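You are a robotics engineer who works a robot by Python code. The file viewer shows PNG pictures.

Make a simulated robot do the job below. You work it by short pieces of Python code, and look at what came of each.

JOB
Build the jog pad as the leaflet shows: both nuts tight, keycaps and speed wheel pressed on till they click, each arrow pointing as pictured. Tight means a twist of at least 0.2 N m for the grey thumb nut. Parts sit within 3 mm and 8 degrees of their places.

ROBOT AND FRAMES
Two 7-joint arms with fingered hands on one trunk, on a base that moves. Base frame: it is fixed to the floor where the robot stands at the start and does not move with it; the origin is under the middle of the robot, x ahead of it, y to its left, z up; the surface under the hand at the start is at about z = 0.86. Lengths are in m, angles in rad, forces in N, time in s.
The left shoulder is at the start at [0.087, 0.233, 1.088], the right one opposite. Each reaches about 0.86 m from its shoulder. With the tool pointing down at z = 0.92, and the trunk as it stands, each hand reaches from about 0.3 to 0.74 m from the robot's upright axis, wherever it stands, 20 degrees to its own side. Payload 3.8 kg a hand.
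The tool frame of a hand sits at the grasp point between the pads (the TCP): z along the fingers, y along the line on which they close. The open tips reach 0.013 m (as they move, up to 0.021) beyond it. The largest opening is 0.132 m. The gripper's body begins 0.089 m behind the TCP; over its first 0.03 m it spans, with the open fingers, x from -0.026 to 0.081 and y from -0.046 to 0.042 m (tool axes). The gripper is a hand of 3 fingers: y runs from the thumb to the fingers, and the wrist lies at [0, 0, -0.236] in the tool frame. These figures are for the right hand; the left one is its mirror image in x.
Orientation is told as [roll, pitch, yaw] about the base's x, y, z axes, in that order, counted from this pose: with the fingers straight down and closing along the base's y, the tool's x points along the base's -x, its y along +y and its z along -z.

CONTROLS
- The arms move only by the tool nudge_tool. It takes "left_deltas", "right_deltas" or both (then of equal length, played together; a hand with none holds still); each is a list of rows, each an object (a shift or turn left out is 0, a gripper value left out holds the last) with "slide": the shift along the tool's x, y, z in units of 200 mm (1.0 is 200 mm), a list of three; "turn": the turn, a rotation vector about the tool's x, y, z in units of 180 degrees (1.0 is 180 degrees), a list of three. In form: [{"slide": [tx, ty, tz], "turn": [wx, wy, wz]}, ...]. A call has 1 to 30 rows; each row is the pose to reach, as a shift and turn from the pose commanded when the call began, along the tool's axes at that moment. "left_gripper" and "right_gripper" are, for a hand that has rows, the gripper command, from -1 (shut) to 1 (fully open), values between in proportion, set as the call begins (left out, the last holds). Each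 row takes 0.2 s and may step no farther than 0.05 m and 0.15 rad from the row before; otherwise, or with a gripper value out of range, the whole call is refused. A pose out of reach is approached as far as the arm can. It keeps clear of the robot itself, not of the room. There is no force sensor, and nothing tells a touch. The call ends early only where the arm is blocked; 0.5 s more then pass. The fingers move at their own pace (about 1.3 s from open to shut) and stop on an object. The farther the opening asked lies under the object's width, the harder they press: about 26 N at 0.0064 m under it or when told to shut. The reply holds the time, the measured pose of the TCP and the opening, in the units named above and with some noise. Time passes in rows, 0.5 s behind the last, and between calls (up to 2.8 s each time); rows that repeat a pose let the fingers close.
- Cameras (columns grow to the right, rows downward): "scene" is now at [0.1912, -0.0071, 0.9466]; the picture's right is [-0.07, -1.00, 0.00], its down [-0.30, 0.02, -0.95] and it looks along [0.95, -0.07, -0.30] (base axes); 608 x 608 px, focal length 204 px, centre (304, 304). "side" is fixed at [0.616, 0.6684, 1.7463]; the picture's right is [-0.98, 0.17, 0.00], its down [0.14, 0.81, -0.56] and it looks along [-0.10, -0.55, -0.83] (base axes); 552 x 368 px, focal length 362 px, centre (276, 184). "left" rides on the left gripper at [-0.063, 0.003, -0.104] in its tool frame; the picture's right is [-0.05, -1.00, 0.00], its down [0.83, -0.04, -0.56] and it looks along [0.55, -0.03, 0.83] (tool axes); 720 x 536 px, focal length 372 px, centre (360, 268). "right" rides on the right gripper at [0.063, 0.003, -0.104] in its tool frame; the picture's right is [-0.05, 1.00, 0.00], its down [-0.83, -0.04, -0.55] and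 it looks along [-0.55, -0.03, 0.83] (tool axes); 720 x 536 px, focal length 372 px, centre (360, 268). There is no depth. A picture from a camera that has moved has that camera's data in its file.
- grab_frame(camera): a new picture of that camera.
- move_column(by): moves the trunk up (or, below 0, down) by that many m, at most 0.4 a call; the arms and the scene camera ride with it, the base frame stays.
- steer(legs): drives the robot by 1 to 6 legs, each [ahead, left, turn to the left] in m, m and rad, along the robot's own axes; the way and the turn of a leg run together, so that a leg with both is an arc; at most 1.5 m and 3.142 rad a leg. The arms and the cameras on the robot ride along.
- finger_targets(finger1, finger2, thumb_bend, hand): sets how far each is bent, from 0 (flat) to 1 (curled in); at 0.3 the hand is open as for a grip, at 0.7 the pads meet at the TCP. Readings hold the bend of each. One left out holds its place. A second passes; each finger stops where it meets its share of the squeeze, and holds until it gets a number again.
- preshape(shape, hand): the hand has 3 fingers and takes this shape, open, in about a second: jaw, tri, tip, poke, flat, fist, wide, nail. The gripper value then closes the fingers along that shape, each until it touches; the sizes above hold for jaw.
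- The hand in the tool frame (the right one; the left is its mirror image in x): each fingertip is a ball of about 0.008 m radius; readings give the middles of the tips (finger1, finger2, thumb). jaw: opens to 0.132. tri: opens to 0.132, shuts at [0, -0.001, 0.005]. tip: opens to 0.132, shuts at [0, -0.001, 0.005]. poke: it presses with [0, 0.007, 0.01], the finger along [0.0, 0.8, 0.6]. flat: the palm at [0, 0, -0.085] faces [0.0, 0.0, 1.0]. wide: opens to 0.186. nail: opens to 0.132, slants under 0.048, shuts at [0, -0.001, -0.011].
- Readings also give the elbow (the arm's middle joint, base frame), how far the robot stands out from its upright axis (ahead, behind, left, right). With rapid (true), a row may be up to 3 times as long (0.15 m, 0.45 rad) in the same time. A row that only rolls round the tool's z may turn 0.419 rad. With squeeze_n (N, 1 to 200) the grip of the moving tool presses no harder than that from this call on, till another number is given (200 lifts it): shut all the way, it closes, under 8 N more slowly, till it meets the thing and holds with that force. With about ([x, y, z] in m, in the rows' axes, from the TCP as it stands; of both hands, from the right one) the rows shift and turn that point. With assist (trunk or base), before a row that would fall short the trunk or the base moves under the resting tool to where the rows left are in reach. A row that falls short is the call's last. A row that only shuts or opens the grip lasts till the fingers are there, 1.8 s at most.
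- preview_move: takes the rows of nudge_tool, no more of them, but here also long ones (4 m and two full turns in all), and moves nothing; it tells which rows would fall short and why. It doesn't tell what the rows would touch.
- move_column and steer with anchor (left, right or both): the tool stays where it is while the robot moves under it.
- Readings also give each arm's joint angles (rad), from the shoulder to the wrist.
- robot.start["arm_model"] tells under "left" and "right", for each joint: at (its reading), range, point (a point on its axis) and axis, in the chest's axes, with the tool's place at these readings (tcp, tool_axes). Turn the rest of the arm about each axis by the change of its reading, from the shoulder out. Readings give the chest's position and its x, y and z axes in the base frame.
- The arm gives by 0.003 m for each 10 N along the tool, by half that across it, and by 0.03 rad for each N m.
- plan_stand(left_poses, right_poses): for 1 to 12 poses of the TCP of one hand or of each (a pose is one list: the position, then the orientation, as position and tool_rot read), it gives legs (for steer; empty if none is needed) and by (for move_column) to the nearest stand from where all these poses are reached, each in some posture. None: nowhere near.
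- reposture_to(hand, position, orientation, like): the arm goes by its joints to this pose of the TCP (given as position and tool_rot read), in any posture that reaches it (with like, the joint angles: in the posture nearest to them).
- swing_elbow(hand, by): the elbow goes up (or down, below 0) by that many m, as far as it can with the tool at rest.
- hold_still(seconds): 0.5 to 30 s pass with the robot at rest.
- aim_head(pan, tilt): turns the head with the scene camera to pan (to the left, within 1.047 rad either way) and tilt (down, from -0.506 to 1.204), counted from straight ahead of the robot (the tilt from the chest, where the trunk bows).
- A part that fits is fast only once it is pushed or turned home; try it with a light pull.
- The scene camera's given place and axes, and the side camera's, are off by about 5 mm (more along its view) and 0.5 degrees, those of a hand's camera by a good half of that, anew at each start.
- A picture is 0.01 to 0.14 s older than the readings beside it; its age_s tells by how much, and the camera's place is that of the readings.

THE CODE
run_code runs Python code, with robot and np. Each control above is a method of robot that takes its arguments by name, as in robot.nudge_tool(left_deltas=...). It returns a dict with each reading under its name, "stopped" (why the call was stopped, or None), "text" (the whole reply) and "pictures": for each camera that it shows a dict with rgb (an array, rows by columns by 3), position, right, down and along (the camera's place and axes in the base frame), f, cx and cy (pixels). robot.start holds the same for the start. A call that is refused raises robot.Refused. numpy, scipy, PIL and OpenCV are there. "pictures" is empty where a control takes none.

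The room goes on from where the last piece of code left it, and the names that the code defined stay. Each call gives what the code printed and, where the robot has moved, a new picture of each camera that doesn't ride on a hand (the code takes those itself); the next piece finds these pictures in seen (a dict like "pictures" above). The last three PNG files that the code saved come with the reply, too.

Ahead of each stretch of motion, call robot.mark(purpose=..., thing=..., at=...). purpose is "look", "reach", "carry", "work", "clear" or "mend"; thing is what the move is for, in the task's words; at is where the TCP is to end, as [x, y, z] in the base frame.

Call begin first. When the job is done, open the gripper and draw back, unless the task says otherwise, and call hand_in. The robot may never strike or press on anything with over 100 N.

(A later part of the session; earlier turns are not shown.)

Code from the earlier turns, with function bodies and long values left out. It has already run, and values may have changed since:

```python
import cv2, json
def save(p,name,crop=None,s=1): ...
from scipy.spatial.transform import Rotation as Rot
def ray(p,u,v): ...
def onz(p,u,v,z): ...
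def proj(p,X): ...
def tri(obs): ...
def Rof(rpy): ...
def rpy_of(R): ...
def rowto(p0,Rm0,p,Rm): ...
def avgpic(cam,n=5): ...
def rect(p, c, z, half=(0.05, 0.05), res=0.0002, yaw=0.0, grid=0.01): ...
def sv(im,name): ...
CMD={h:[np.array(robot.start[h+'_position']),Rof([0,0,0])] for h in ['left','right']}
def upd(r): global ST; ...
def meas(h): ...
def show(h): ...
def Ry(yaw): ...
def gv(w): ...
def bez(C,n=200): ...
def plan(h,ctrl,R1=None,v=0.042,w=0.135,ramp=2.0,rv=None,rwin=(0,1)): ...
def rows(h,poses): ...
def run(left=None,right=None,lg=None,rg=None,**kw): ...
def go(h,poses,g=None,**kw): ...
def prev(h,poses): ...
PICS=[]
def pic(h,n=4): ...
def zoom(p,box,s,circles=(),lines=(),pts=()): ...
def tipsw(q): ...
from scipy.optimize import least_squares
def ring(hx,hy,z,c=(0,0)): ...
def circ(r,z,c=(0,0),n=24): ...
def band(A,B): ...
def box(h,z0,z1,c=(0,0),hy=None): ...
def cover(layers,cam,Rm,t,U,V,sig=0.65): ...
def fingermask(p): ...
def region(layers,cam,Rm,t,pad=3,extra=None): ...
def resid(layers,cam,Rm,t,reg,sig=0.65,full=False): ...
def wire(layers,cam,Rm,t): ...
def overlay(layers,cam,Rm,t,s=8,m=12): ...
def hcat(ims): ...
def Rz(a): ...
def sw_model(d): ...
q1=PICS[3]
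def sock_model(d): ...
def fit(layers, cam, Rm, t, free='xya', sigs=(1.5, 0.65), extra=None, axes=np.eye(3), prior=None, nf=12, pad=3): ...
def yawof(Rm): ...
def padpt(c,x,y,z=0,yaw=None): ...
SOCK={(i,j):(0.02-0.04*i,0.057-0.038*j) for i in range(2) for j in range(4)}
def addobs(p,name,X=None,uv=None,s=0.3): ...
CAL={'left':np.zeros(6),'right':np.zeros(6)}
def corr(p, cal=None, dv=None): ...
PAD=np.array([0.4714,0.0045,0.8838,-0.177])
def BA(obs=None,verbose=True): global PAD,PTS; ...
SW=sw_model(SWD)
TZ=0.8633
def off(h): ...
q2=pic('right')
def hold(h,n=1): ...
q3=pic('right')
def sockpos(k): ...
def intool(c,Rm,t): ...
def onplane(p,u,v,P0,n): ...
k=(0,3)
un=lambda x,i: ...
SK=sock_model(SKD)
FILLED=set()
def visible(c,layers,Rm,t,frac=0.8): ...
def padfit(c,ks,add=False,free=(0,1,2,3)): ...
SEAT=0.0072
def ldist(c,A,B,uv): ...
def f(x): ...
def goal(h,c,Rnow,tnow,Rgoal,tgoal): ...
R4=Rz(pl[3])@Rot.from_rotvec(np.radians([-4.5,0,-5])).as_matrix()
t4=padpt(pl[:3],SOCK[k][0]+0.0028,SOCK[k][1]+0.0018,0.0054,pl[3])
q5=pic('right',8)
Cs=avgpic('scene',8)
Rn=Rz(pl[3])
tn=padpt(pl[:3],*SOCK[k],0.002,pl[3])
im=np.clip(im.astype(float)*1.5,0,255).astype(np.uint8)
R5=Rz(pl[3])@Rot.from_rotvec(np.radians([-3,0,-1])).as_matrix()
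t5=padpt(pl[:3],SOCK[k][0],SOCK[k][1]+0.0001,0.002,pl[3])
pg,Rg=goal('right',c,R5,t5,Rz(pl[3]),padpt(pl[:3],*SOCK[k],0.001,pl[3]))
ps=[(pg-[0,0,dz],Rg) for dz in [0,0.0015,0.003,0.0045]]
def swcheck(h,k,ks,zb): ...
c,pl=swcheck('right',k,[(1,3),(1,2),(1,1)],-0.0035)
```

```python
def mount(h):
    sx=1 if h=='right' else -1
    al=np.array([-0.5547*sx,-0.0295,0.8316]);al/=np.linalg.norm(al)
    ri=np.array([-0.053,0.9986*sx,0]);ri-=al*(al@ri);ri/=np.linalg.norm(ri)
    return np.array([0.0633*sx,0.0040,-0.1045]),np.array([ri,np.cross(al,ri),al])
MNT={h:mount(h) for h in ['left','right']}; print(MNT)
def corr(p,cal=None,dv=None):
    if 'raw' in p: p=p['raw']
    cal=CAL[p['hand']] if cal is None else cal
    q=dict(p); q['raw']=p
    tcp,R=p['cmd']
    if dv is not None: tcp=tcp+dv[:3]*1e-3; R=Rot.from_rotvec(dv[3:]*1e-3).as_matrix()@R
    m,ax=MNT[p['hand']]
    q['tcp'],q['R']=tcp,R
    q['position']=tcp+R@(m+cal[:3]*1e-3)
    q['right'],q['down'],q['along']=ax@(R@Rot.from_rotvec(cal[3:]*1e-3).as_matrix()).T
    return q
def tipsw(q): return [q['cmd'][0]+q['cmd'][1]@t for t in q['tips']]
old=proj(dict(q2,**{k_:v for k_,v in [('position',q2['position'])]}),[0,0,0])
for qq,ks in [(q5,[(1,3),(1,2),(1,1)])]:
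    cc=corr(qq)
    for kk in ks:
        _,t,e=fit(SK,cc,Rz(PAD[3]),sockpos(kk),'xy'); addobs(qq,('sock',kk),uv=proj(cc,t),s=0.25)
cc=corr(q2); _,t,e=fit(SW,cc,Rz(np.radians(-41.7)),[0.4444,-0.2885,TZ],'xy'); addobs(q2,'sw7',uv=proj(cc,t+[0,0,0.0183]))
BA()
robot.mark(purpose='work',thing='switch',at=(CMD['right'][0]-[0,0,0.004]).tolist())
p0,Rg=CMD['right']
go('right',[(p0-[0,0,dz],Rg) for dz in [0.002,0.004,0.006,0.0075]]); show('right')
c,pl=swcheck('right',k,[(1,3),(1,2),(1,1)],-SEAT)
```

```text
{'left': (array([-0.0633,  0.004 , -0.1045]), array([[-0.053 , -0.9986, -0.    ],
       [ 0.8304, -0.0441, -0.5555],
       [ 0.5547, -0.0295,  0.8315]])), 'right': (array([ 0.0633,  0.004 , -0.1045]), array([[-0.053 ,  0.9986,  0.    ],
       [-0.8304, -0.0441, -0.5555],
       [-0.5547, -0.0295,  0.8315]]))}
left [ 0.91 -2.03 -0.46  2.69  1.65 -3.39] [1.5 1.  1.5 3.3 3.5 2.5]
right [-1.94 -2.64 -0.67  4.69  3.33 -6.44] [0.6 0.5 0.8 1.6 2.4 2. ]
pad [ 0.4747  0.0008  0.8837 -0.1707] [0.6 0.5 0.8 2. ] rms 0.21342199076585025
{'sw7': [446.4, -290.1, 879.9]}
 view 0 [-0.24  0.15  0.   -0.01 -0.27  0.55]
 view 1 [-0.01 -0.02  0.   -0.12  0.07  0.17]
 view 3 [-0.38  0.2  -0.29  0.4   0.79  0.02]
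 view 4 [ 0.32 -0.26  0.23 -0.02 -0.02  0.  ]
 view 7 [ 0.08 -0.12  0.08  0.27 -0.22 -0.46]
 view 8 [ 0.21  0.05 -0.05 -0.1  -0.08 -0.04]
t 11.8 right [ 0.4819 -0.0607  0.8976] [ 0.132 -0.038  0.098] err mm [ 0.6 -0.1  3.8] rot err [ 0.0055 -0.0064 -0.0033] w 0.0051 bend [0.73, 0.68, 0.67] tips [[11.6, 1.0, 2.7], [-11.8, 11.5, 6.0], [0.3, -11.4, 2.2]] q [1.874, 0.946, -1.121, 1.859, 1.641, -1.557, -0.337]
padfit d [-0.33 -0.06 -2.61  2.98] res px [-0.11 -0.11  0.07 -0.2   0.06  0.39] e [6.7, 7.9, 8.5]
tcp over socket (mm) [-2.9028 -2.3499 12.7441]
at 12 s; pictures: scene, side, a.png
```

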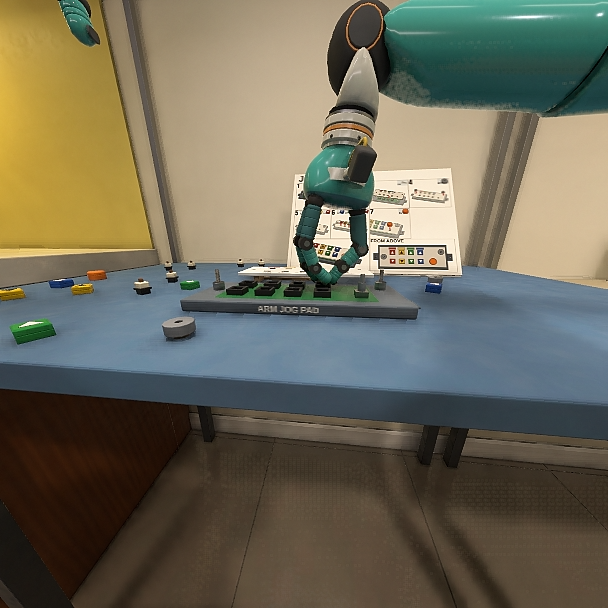

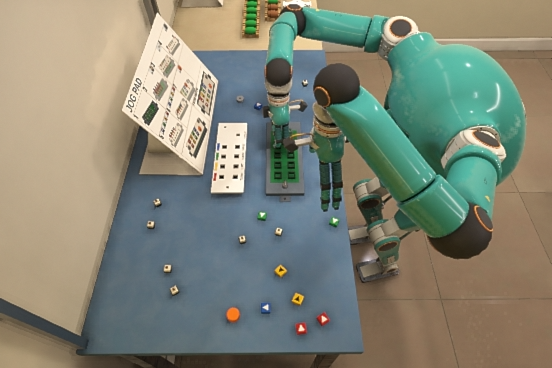

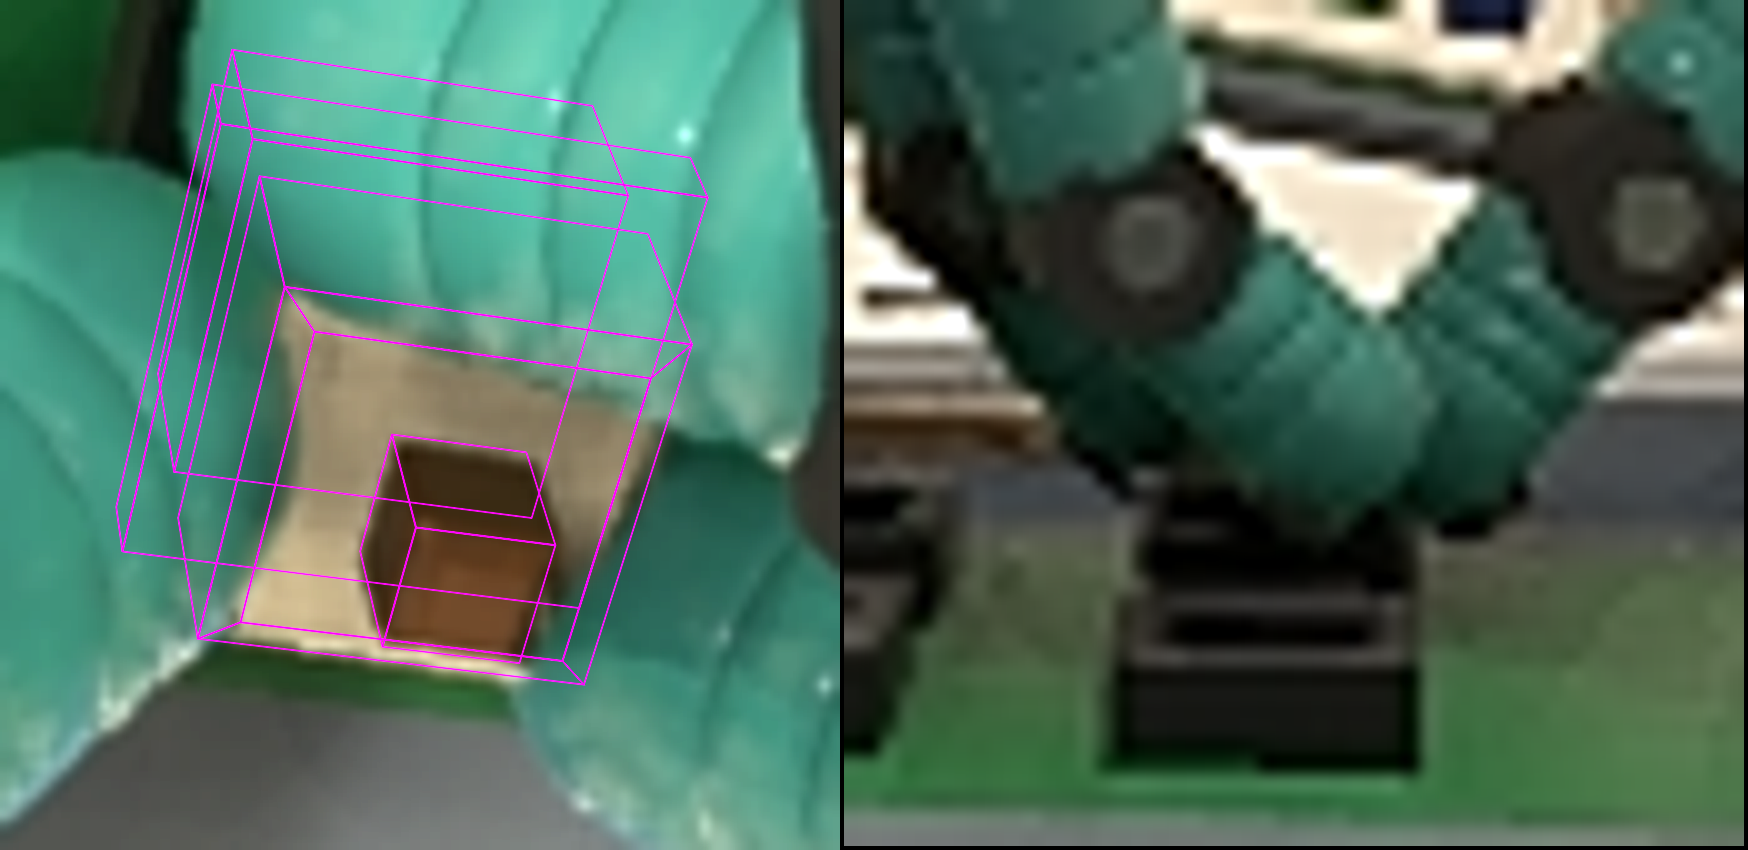

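```python
p0,Rg=CMD['right']
go('right',[(p0+[0,0,dz],Rg) for dz in [0.003,0.0055]]); show('right')
c,pl=swcheck('right',k,[(1,3),(1,2),(1,1)],-SEAT)
```

```text
t 12.5 right [ 0.4821 -0.0615  0.8988] [ 0.128 -0.033  0.1  ] err mm [ 0.8 -0.9 -0.5] rot err [ 0.0011 -0.0018 -0.0015] w 0.0045 bend [0.73, 0.68, 0.67] tips [[11.6, 1.0, 2.7], [-11.8, 11.5, 6.0], [0.3, -11.4, 2.2]] q [1.878, 0.944, -1.119, 1.859, 1.646, -1.56, -0.335]
padfit d [-0.2   0.2   1.41  0.05] res px [ 0.12  0.02 -0.11 -0.04 -0.02 -0.01] e [4.7, 4.6, 4.7]
tcp over socket (mm) [-2.8174 -2.5732 14.2306]
at 13 s; pictures: scene, side, a.png
```

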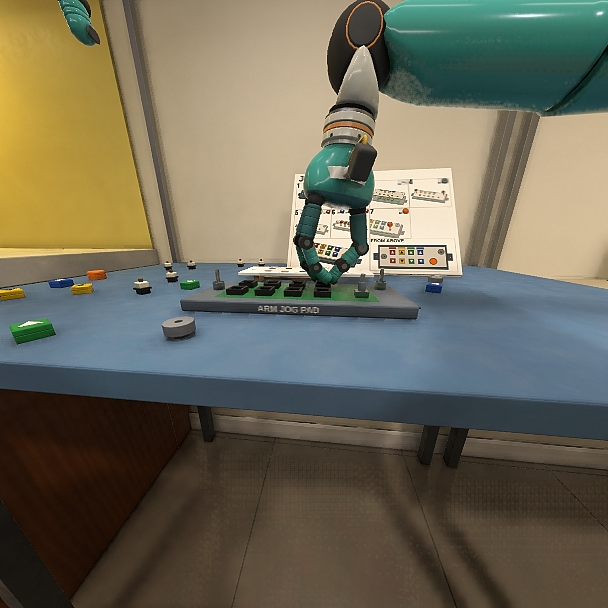

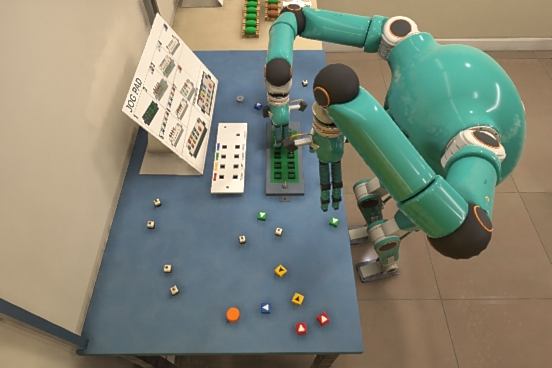

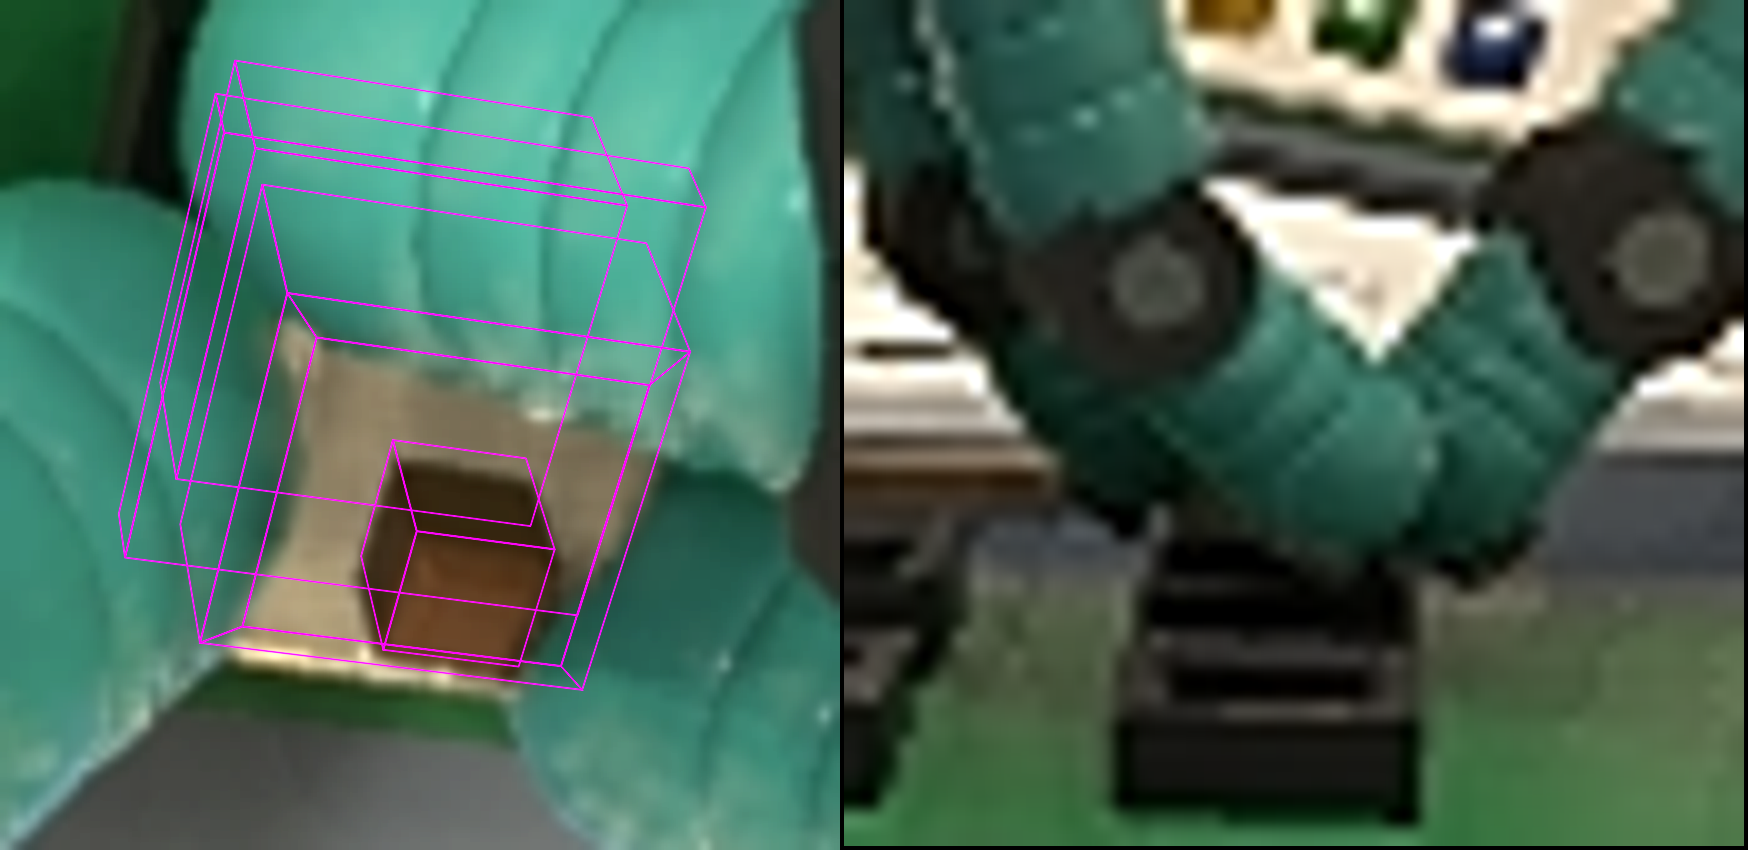

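```python
p0,Rg=CMD['right']
go('right',[(p0+[0,0,0.0017],Rg)]); show('right')
c,pl=swcheck('right',k,[(1,3),(1,2),(1,1)],-SEAT)
```

```text
t 13.1 right [ 0.481  -0.0611  0.9018] [ 0.128 -0.033  0.1  ] err mm [-0.3 -0.5  0.8] rot err [ 0.0011 -0.0018 -0.0015] w 0.0045 bend [0.73, 0.68, 0.67] tips [[11.6, 1.0, 2.7], [-11.8, 11.5, 6.0], [0.3, -11.4, 2.2]] q [1.88, 0.946, -1.115, 1.857, 1.649, -1.564, -0.335]
padfit d [-0.03  0.21  0.82  0.04] res px [ 0.09  0.01 -0.11 -0.03  0.01 -0.  ] e [4.4, 4.3, 4.4]
tcp over socket (mm) [-2.9861 -2.6123 16.5155]
at 13 s; pictures: scene, side, a.png
```

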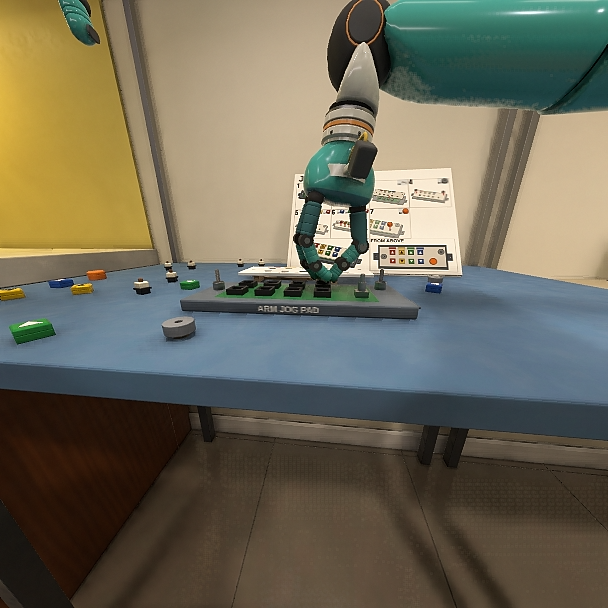

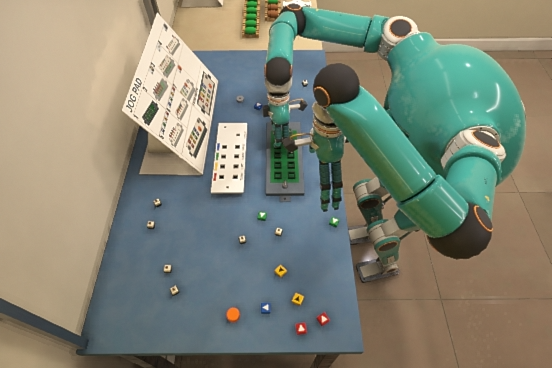

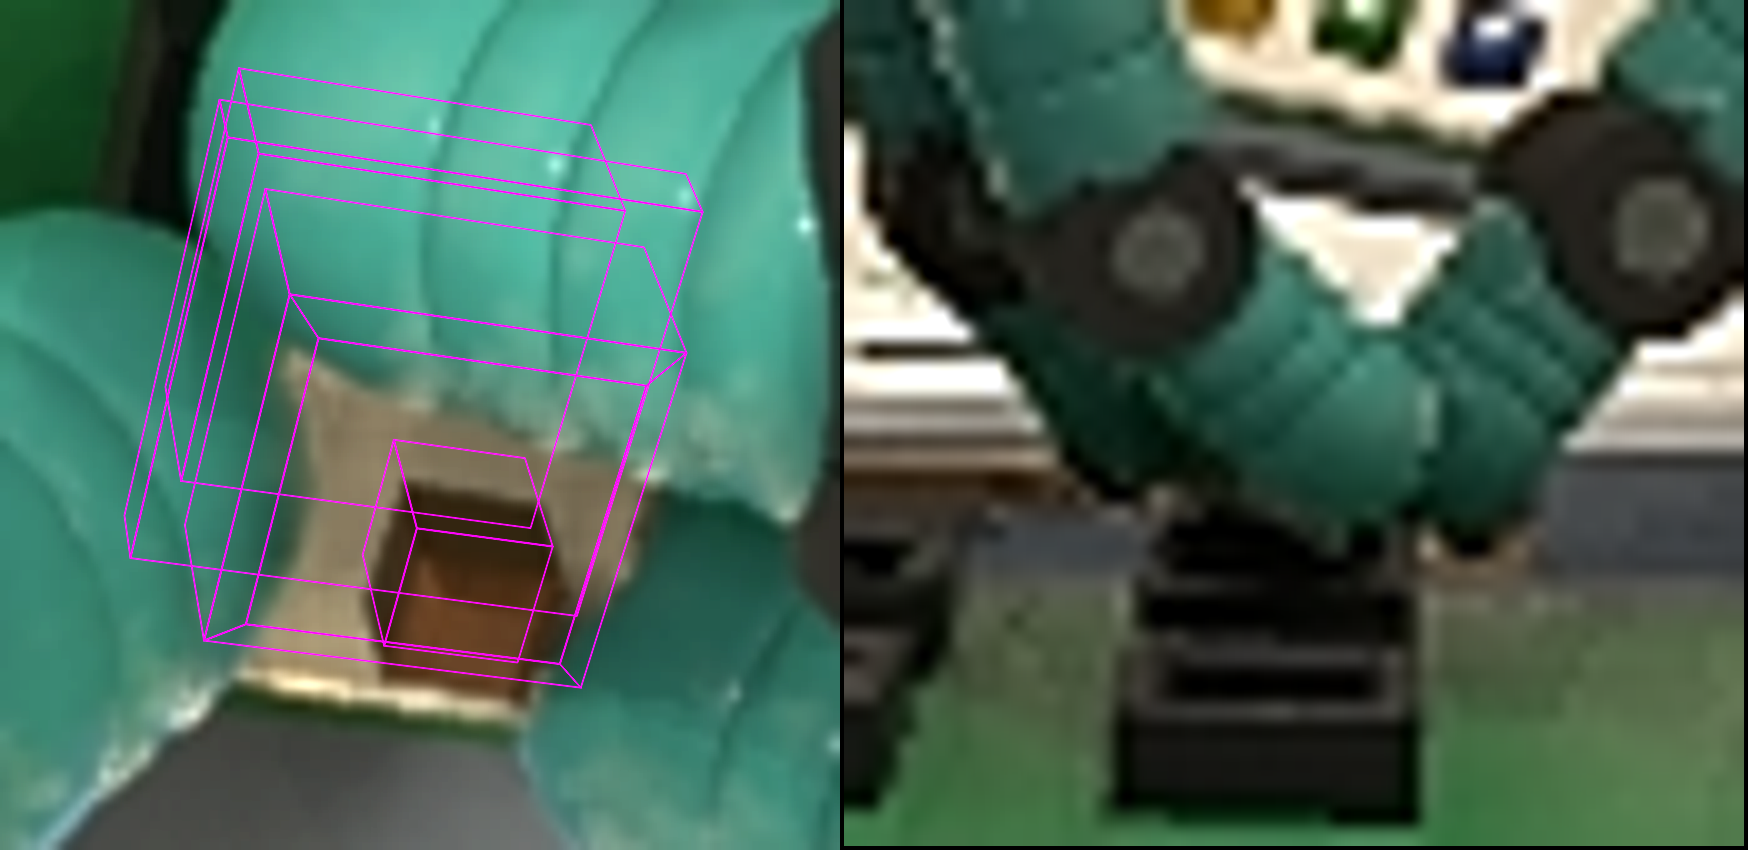

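```python
p0,Rg=CMD['right']
go('right',[(p0-[0,0,dz],Rg) for dz in [0.003,0.006,0.009,0.0117]]); show('right')
c,pl=swcheck('right',k,[(1,3),(1,2),(1,1)],-SEAT); import shutil; shutil.copy('a.png','b.png')
zc=meas('right')[0][2]-0.0005
p0,Rg=CMD['right']
go('right',[(np.r_[p0[:2],z],Rg) for z in [zc-0.002,zc+0.0035]]); show('right')
c,pl=swcheck('right',k,[(1,3),(1,2),(1,1)],-SEAT)
```

```text
t 14.3 right [ 0.4822 -0.0598  0.8962] [ 0.133 -0.039  0.098] err mm [0.9 0.8 6.9] rot err [ 0.0066 -0.0073 -0.0033] w 0.0067 bend [0.73, 0.69, 0.67] tips [[11.8, 0.8, 2.3], [-11.7, 10.8, 5.3], [0.3, -11.4, 2.2]] q [1.869, 0.944, -1.117, 1.862, 1.635, -1.553, -0.335]
padfit d [-1.65 -1.83  2.13 -1.05] res px [ 0.78  0.22 -1.58 -0.59  0.79  0.35] e [8.5, 12.9, 13.9]
tcp over socket (mm) [-1.6706 -0.3047  3.5031]
t 15.2 right [ 0.4824 -0.0608  0.8984] [ 0.129 -0.034  0.099] err mm [ 1.1 -0.2 -0.8] rot err [ 0.0022 -0.0027 -0.0024] w 0.0052 bend [0.73, 0.68, 0.67] tips [[11.8, 0.8, 2.3], [-12.1, 11.4, 6.6], [-0.7, -13.4, 3.7]] q [1.874, 0.944, -1.114, 1.859, 1.644, -1.564, -0.335]
padfit d [-0.21  0.17  0.95  0.17] res px [ 0.09  0.01 -0.11 -0.03  0.    0.01] e [4.5, 4.5, 4.7]
tcp over socket (mm) [-2.8213 -2.5512 14.5565]
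at 15 s; pictures: scene, side, b.png, a.png
```

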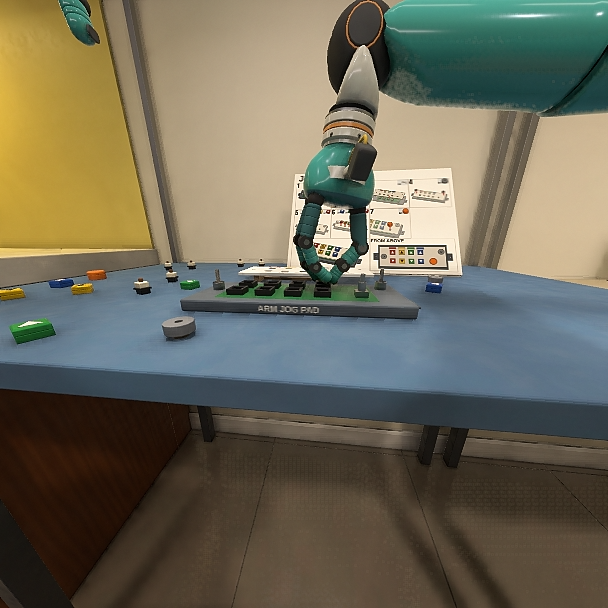

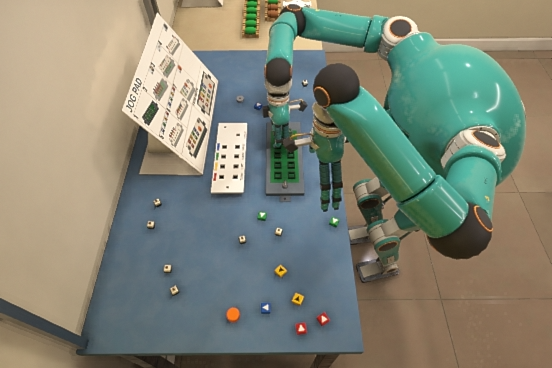

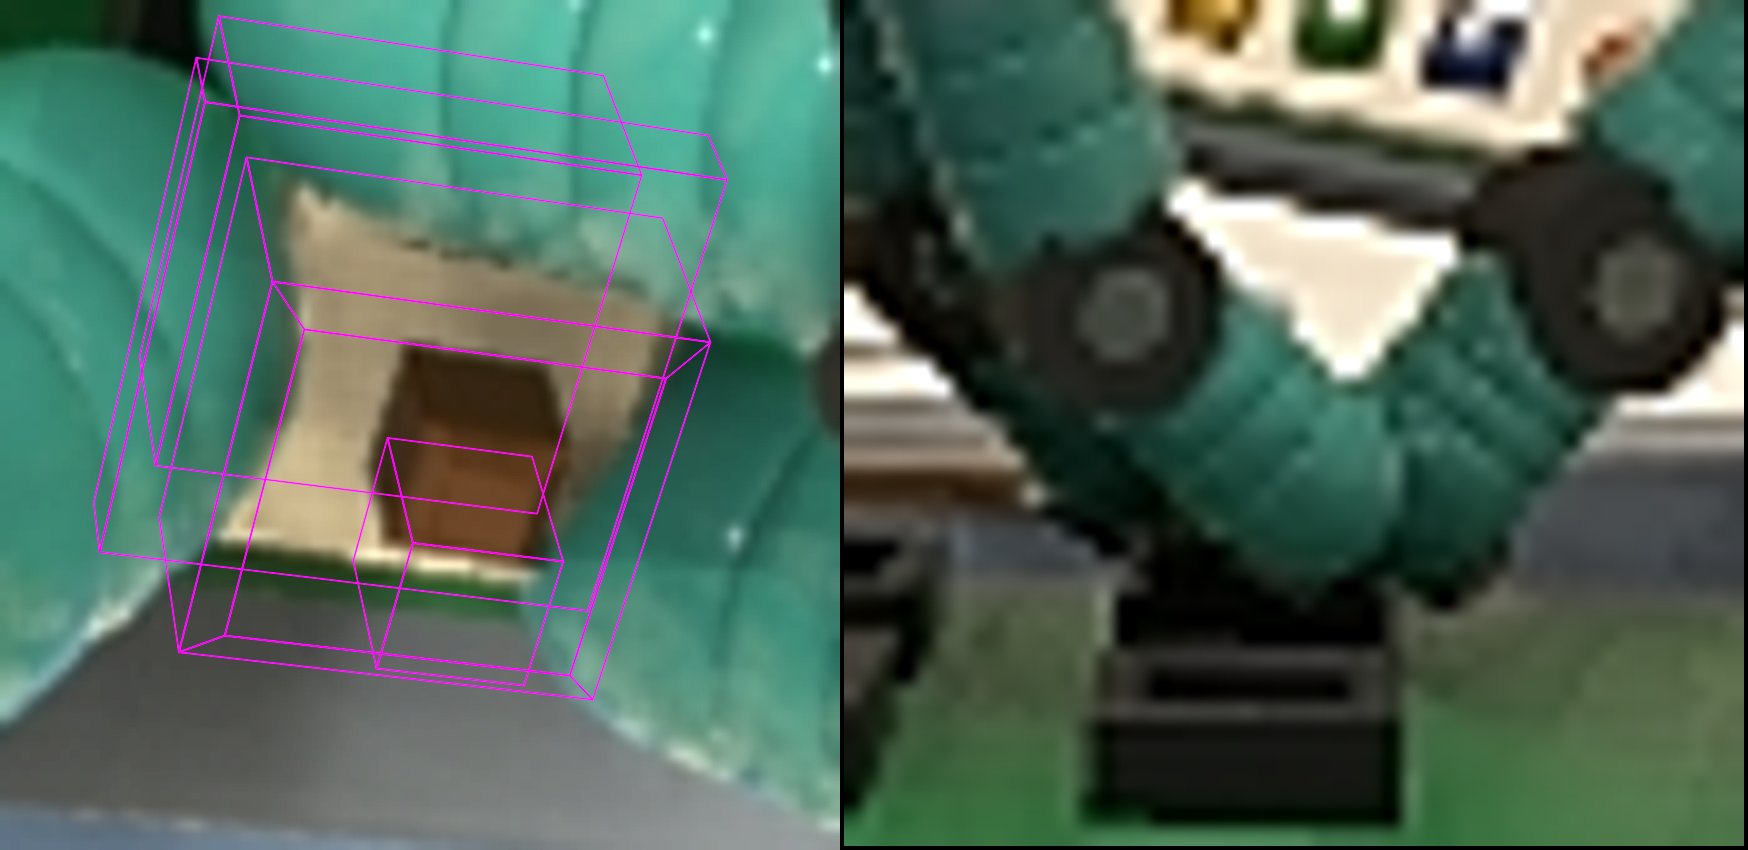

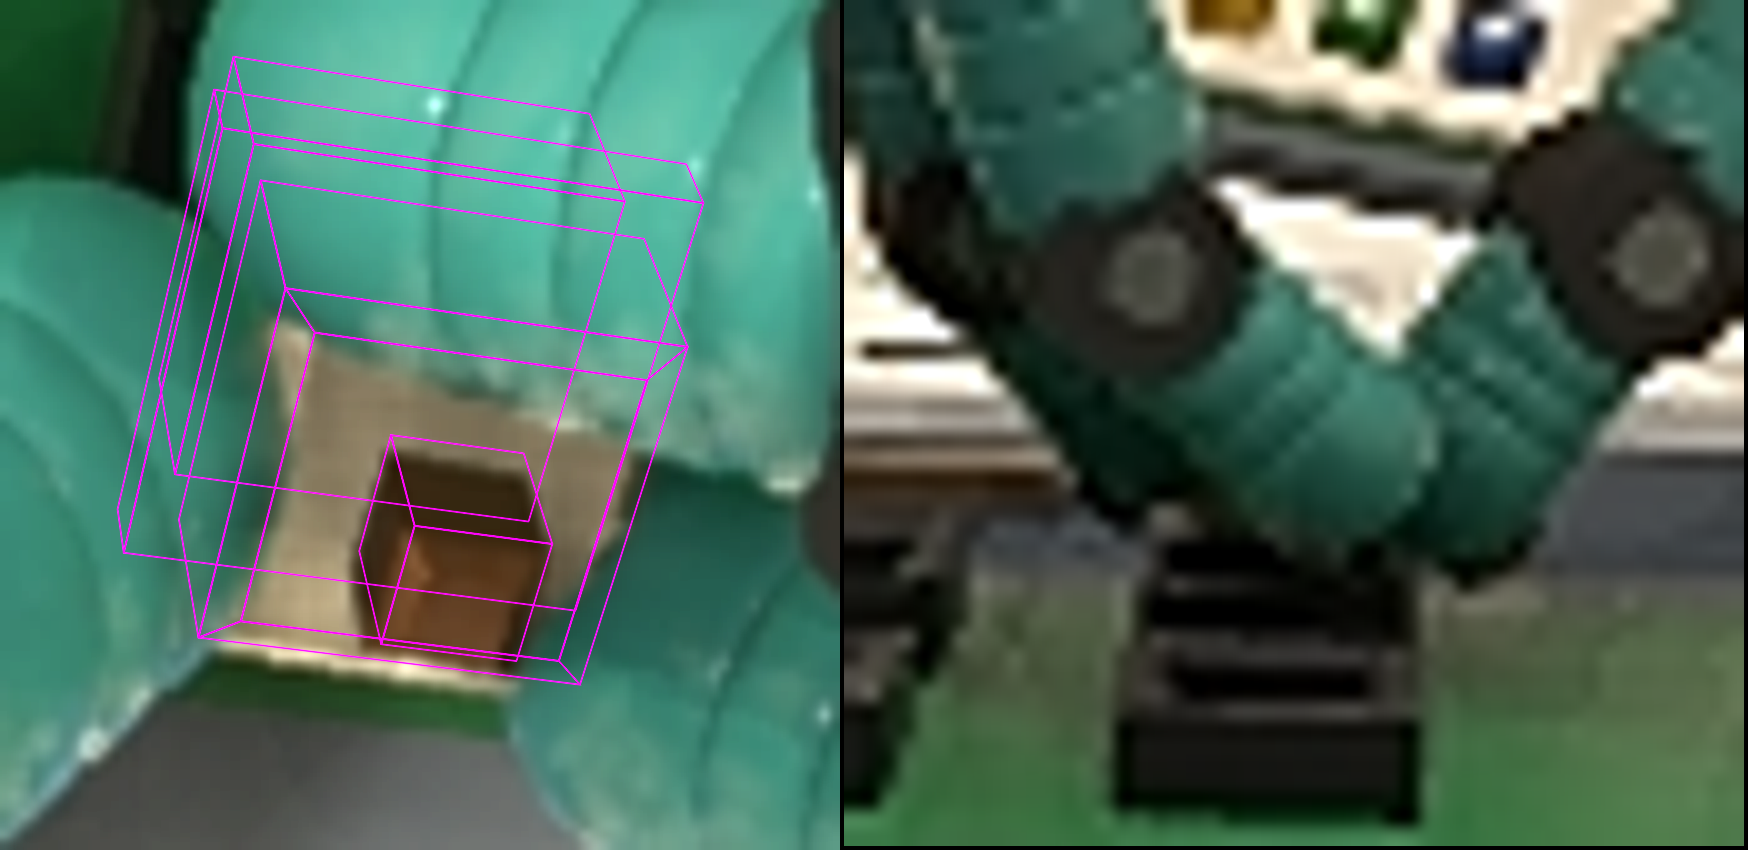

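```python
FILLED.add((0,3))
cc=corr(q1); Rm,t,e=fit(SW,cc,Rz(np.radians(11)),[0.3355,-0.334,0.862],'xyza'); print(t,yawof(Rm),e)
p0,Rg=CMD['right']
robot.mark(purpose='clear',thing='switch',at=(p0+[0,0,0.03]).tolist())
go('right',[(p0-[0,0,0.0012],Rg)]*2+[(p0+[0,0,0.006],Rg),(p0+[0,0,0.02],Rg)],gv(0.027))
q=pic('right'); c=corr(q)
R6,t6,e=fit(SW,c,Rz(PAD[3]),sockpos(k)-[0,0,SEAT],'xyzrpa'); print('seated',Rz(PAD[3]).T@(t6-sockpos(k))*1e3,Rot.from_matrix(R6).as_euler('xyz',degrees=True),e)
sv(overlay(SW,c,R6,t6,m=30),'a.png')
T=t+[0,0,0.045]
robot.mark(purpose='reach',thing='switch',at=(t+[0,0,0.0195]).tolist())
p0=CMD['right'][0]
go('right',plan('right',[p0+[0,0,0.05],T+[0.01,0.03,0.06],T],Ry(np.radians(yawof(Rm)))),gv(0.030)); show('right')
q6=pic('right'); c=corr(q6)
Rm,t,e=fit(SW,c,Rm,t,'xyza'); print(t,yawof(Rm),e)
sv(overlay(SW,c,Rm,t,m=50,s=6),'b.png')
```

```text
[ 0.3364 -0.3357  0.8644] 11.527205013752626 12.13829283379246
seated [-0.7327 -1.1039 -4.0715] [ -1.8464   0.8722 -11.3921] 10.206956455493188
t 18.9 right [ 0.3362 -0.3356  0.9089] [0.    0.003 0.205] err mm [-0.2  0.1 -0.5] rot err [-0.0006  0.0029  0.0038] w 0.0292 bend [0.61, 0.61, 0.61] tips [[11.3, 23.2, 4.4], [-12.1, 22.8, 6.0], [0.2, -24.5, 4.8]] q [1.546, 1.995, -0.958, 2.405, 1.892, -1.419, -0.92]
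[ 0.3456 -0.3342  0.8397] 11.756881885993225 22.176715673835044
at 19 s; pictures: scene, side, a.png, b.png
```

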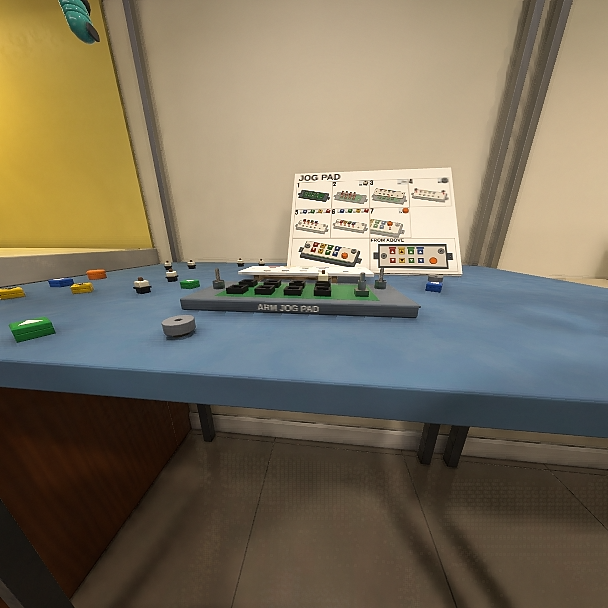

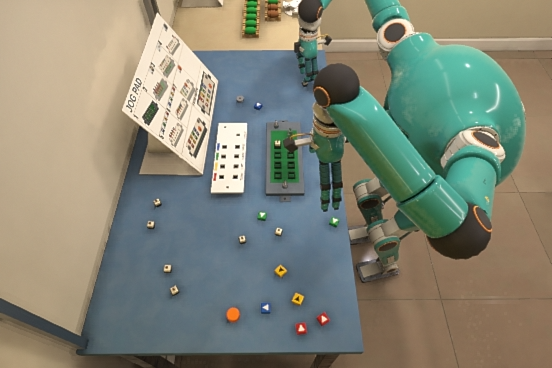

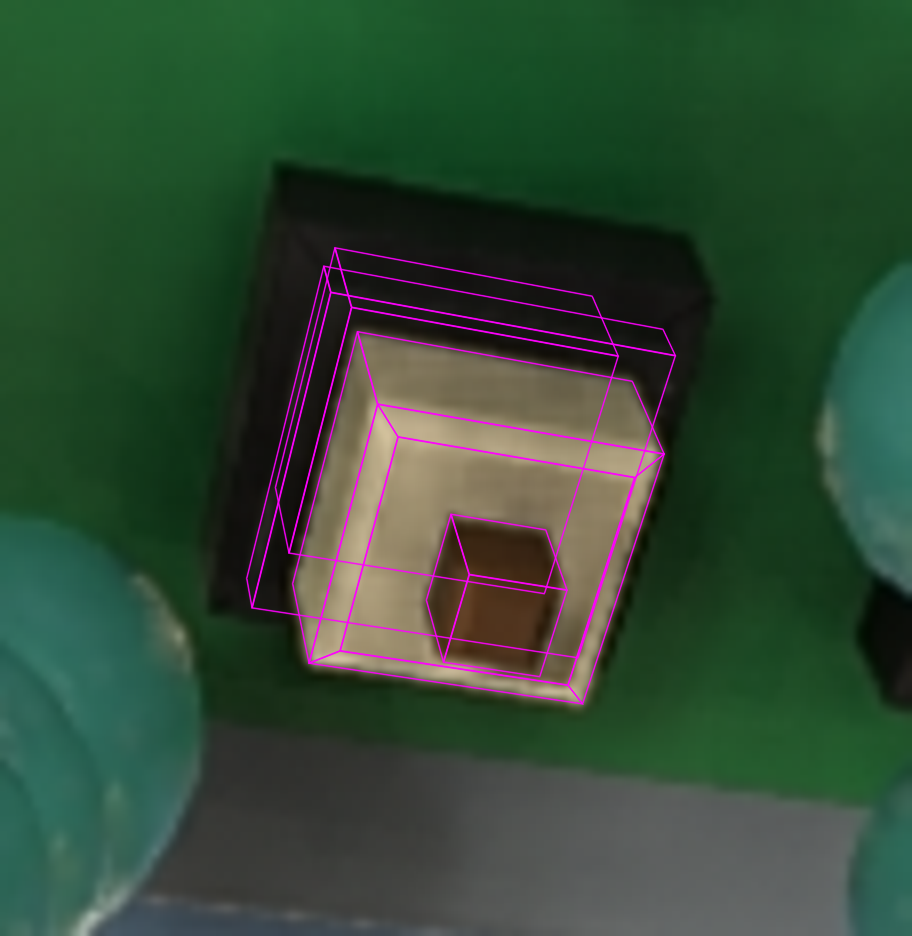

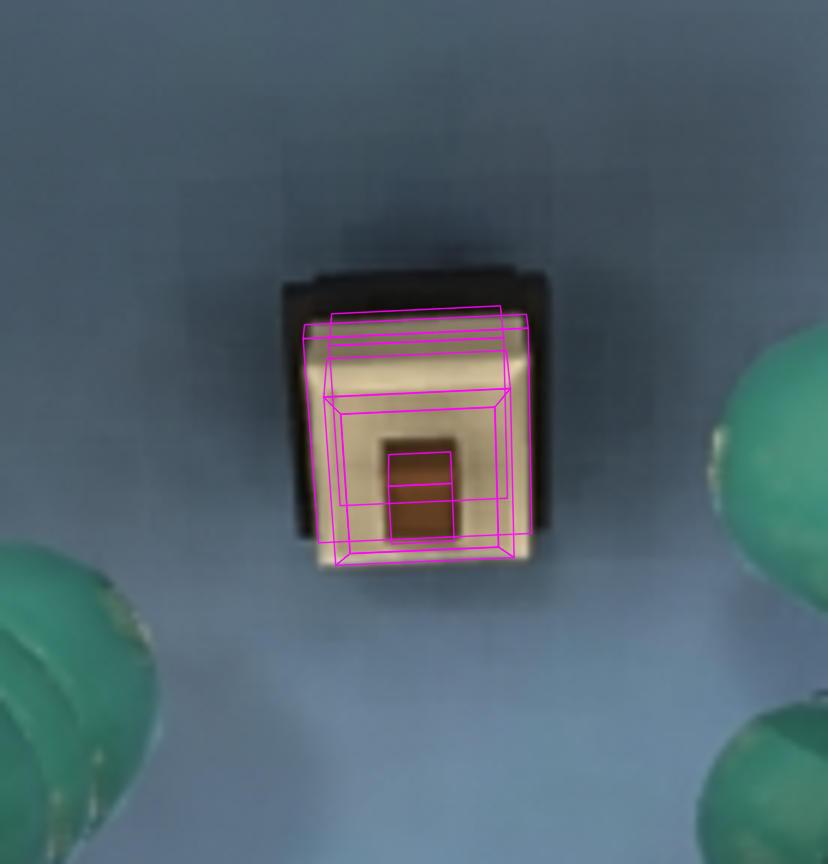

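```python
TZ=0.8625
def stem(c,uv,rad=25):
    hsv=cv2.cvtColor(cv2.GaussianBlur(c['rgb'],(0,0),0.7),cv2.COLOR_RGB2HSV).astype(int)
    m=((hsv[...,0]<20)&(hsv[...,1]>120)&(hsv[...,2]>20)&(hsv[...,2]<190)).astype(np.uint8)
    n,lab,st,ce=cv2.connectedComponentsWithStats(m)
    best=None
    for i in range(1,n):
        d=np.linalg.norm(ce[i]+.5-uv)
        if st[i,4]>=12 and d<rad and (best is None or st[i,4]>best[0]): best=(st[i,4],ce[i]+.5)
    return None if best is None else best[1]
def find_sw(c,t,yaw,z=None,rad=30,yaws=(0,)):
    z=TZ if z is None else z
    t=np.r_[t[:2],z]; uv=stem(c,proj(c,t+[0,0,0.021]),rad)
    if uv is not None: t=onz(c,*uv,z+0.0212)-[0,0,0.0212]
    res=[fit(SW,c,Rz(np.radians(yaw+d)),t,'xya',sigs=(1.0,0.65)) for d in yaws]
    return min(res,key=lambda r:r[2])
Rm,t,e=find_sw(c,[0.336,-0.3357],11.5); print(t,yawof(Rm),e)
addobs(q6,'sw8',uv=proj(c,t+[0,0,0.0183]))
sv(overlay(SW,c,Rm,t,m=50,s=6),'b.png')
# where the switch sat in the tool frame at the first grasp, by this calibration
cc=corr(q2); _,tt,_=find_sw(cc,[0.4464,-0.290],-41.7); print(cc['R'].T@(tt-cc['tcp']))
cc=corr(q3); R_,tt,_=fit(SW,cc,Rz(np.radians(-51.6)),tt+cc['R']@[0,-0.001,0],'xya',sigs=(0.65,)); print(cc['R'].T@(tt-cc['tcp']),yawof(R_))
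```

```text
[ 0.3345 -0.3361  0.8625] 11.543952362265625 9.992990906141097
[-0.0019 -0.0003  0.0203]
[-0.0019 -0.0011  0.0203] -50.92315838458772
at 19 s; pictures: b.png
```

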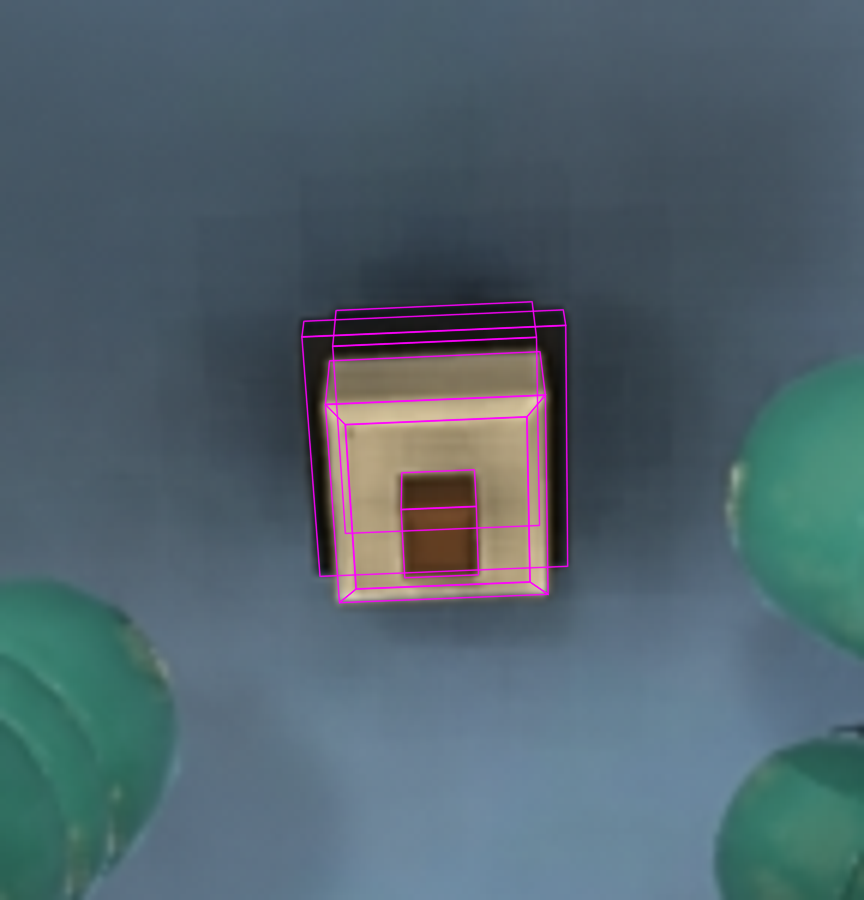

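```python
Rg=Ry(np.radians(yawof(Rm))); T=t+[0,0,0.0195]-Rg@np.array([0,-0.0005,0])
go('right',plan('right',[T+[0,0,0.012],T],Rg,v=0.015)); 
go('right',hold('right'),gv(0.0085),squeeze_n=10); show('right')
q=pic('right'); c=corr(q)
R3,t3,e=find_sw(c,t,yawof(Rm)); print(t3,yawof(R3),e,'in tool',c['R'].T@(t3-c['tcp']))
sv(zoom(c,(280,170,450,330),6,[],wire(SW,c,R3,t3)),'a.png')
```

```text
t 21.5 right [ 0.3342 -0.3347  0.8818] [0.001 0.    0.203] err mm [-0.2  0.9 -0.2] rot err [0.001  0.0002 0.0015] w 0.01 bend [0.7, 0.67, 0.67] tips [[11.8, 8.6, 3.3], [-11.8, 12.6, 5.2], [-0.6, -10.1, 3.1]] q [1.485, 1.983, -1.0, 2.431, 1.812, -1.346, -0.899]
[ 0.3355 -0.3315  0.8625] -2.7254215607884427 13.276896574234469 in tool [-0.0019  0.0038  0.0195]
at 21 s; pictures: scene, side, a.png
```

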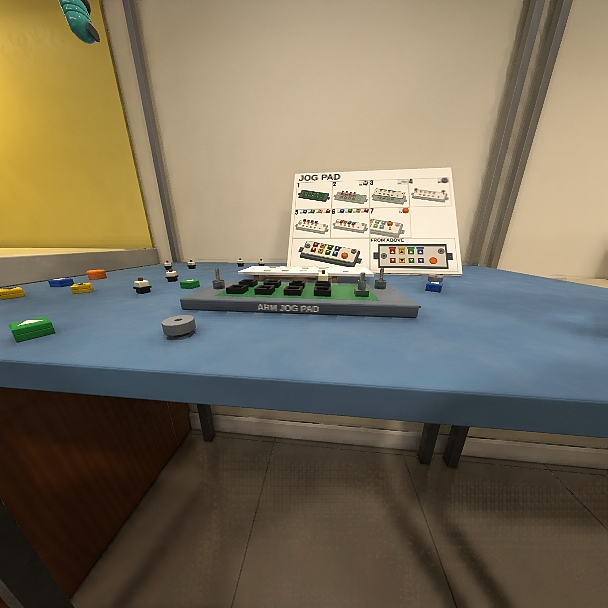

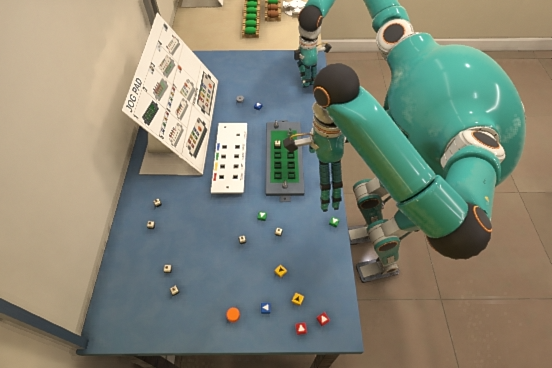

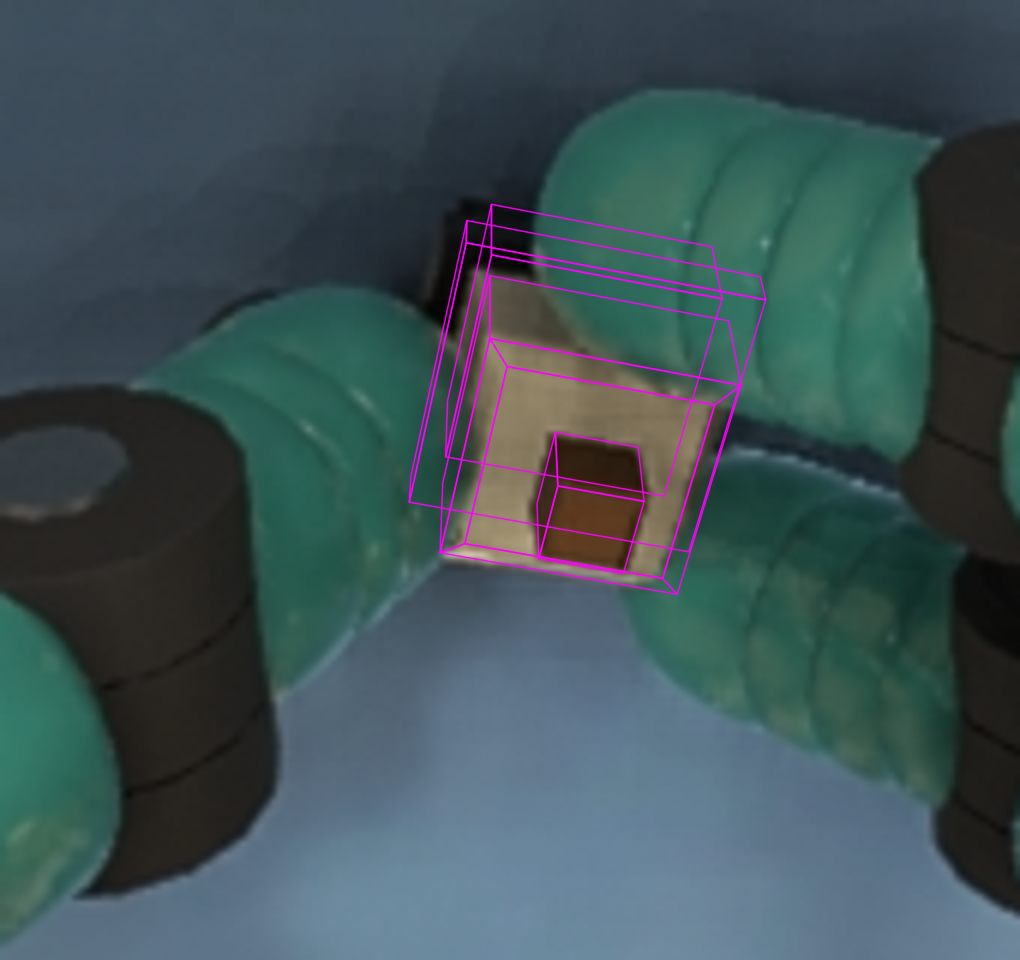

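```python
def resid(layers,cam,Rm,t,reg,sig=0.65,full=False):
    U,V,I=reg; A=cover(layers,cam,Rm,t,U,V,sig)
    un=(U-U.mean())/U.std();vn=(V-V.mean())/V.std()
    B=[A]; i=1; groups=[A[0]]
    for L in layers: groups.append(A[i:i+len(L)].sum(0)); i+=len(L)
    for g in groups: B.append(np.array([g*un,g*vn,g*un*vn,g*un*un,g*vn*vn]))
    A=np.vstack(B); A=A[np.abs(A).sum(1)>1e-9]
    G=A@A.T; c=np.linalg.solve(G+0.3*np.eye(len(A)),A@(I-I.mean(0)))
    r=A.T@c+I.mean(0)-I
    return r if full else r.ravel()
def fit(layers,cam,Rm,t,free='xya',sigs=(1.5,0.65),extra=None,axes=np.eye(3),pivot=(0,0,0),prior=None,nf=15,pad=3):
    idx=['xyzrpa'.index(c) for c in free]; t=np.array(t,float);Rm=Rm.copy(); pv=np.array(pivot,float)
    def ap(dx):
        v=np.zeros(6);v[idx]=dx; Rn=Rot.from_rotvec(axes@np.radians(v[3:])*3).as_matrix()@Rm
        return Rn,t+axes@v[:3]*1e-3+Rm@pv-Rn@pv
    for sig in sigs:
        reg=region(layers,cam,Rm,t,pad=int(pad+2*(sig-0.65)+.5),extra=extra)
        if len(reg[0])<200: return Rm,t,999
        s=least_squares(lambda dx:resid(layers,cam,*ap(dx),reg,sig),np.zeros(len(idx)),max_nfev=nf,loss='soft_l1',f_scale=15,xtol=1e-3,ftol=1e-5,x_scale=0.5)
        Rm,t=ap(s.x)
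    return Rm,t,float(np.sqrt(np.mean(s.fun**2)))
def eul(R): return Rot.from_matrix(R).as_euler('xyz',degrees=True).round(1)
PV=(0,0,0.015)
R3b,t3b,e=fit(SW,c,R3,t3,'xyrpa',sigs=(0.65,0.65),pivot=PV); print(t3b,eul(R3b),e)
ims=[overlay(SW,c,R3b,t3b)]
cc=corr(PICS[9]); pl=padfit(cc,[(1,3),(1,2),(1,1)]); tt=padpt(pl[:3],*SOCK[(0,3)],-0.0035,pl[3])
Rx,tx,e=fit(SW,cc,Rz(pl[3]),tt,'xyrpa',sigs=(0.65,0.65),pivot=PV); print('known upright in socket:',(tx-tt)*1e3,eul(Rx),e)
ims.append(overlay(SW,cc,Rx,tx)); sv(hcat(ims),'a.png')
```

```text
[ 0.3355 -0.3337  0.8626] [-5.9 -0.5 -5. ] 8.679196739843952
padfit d [ 0.01  0.14 -0.64  0.82] res px [ 0.   -0.06 -0.06  0.    0.06  0.08] e [3.6, 4.2, 4.7]
known upright in socket: [ 0.4427 -0.9305  0.0213] [ -2.7  -1.5 -13.6] 8.03096962978916
at 21 s; pictures: a.png
```

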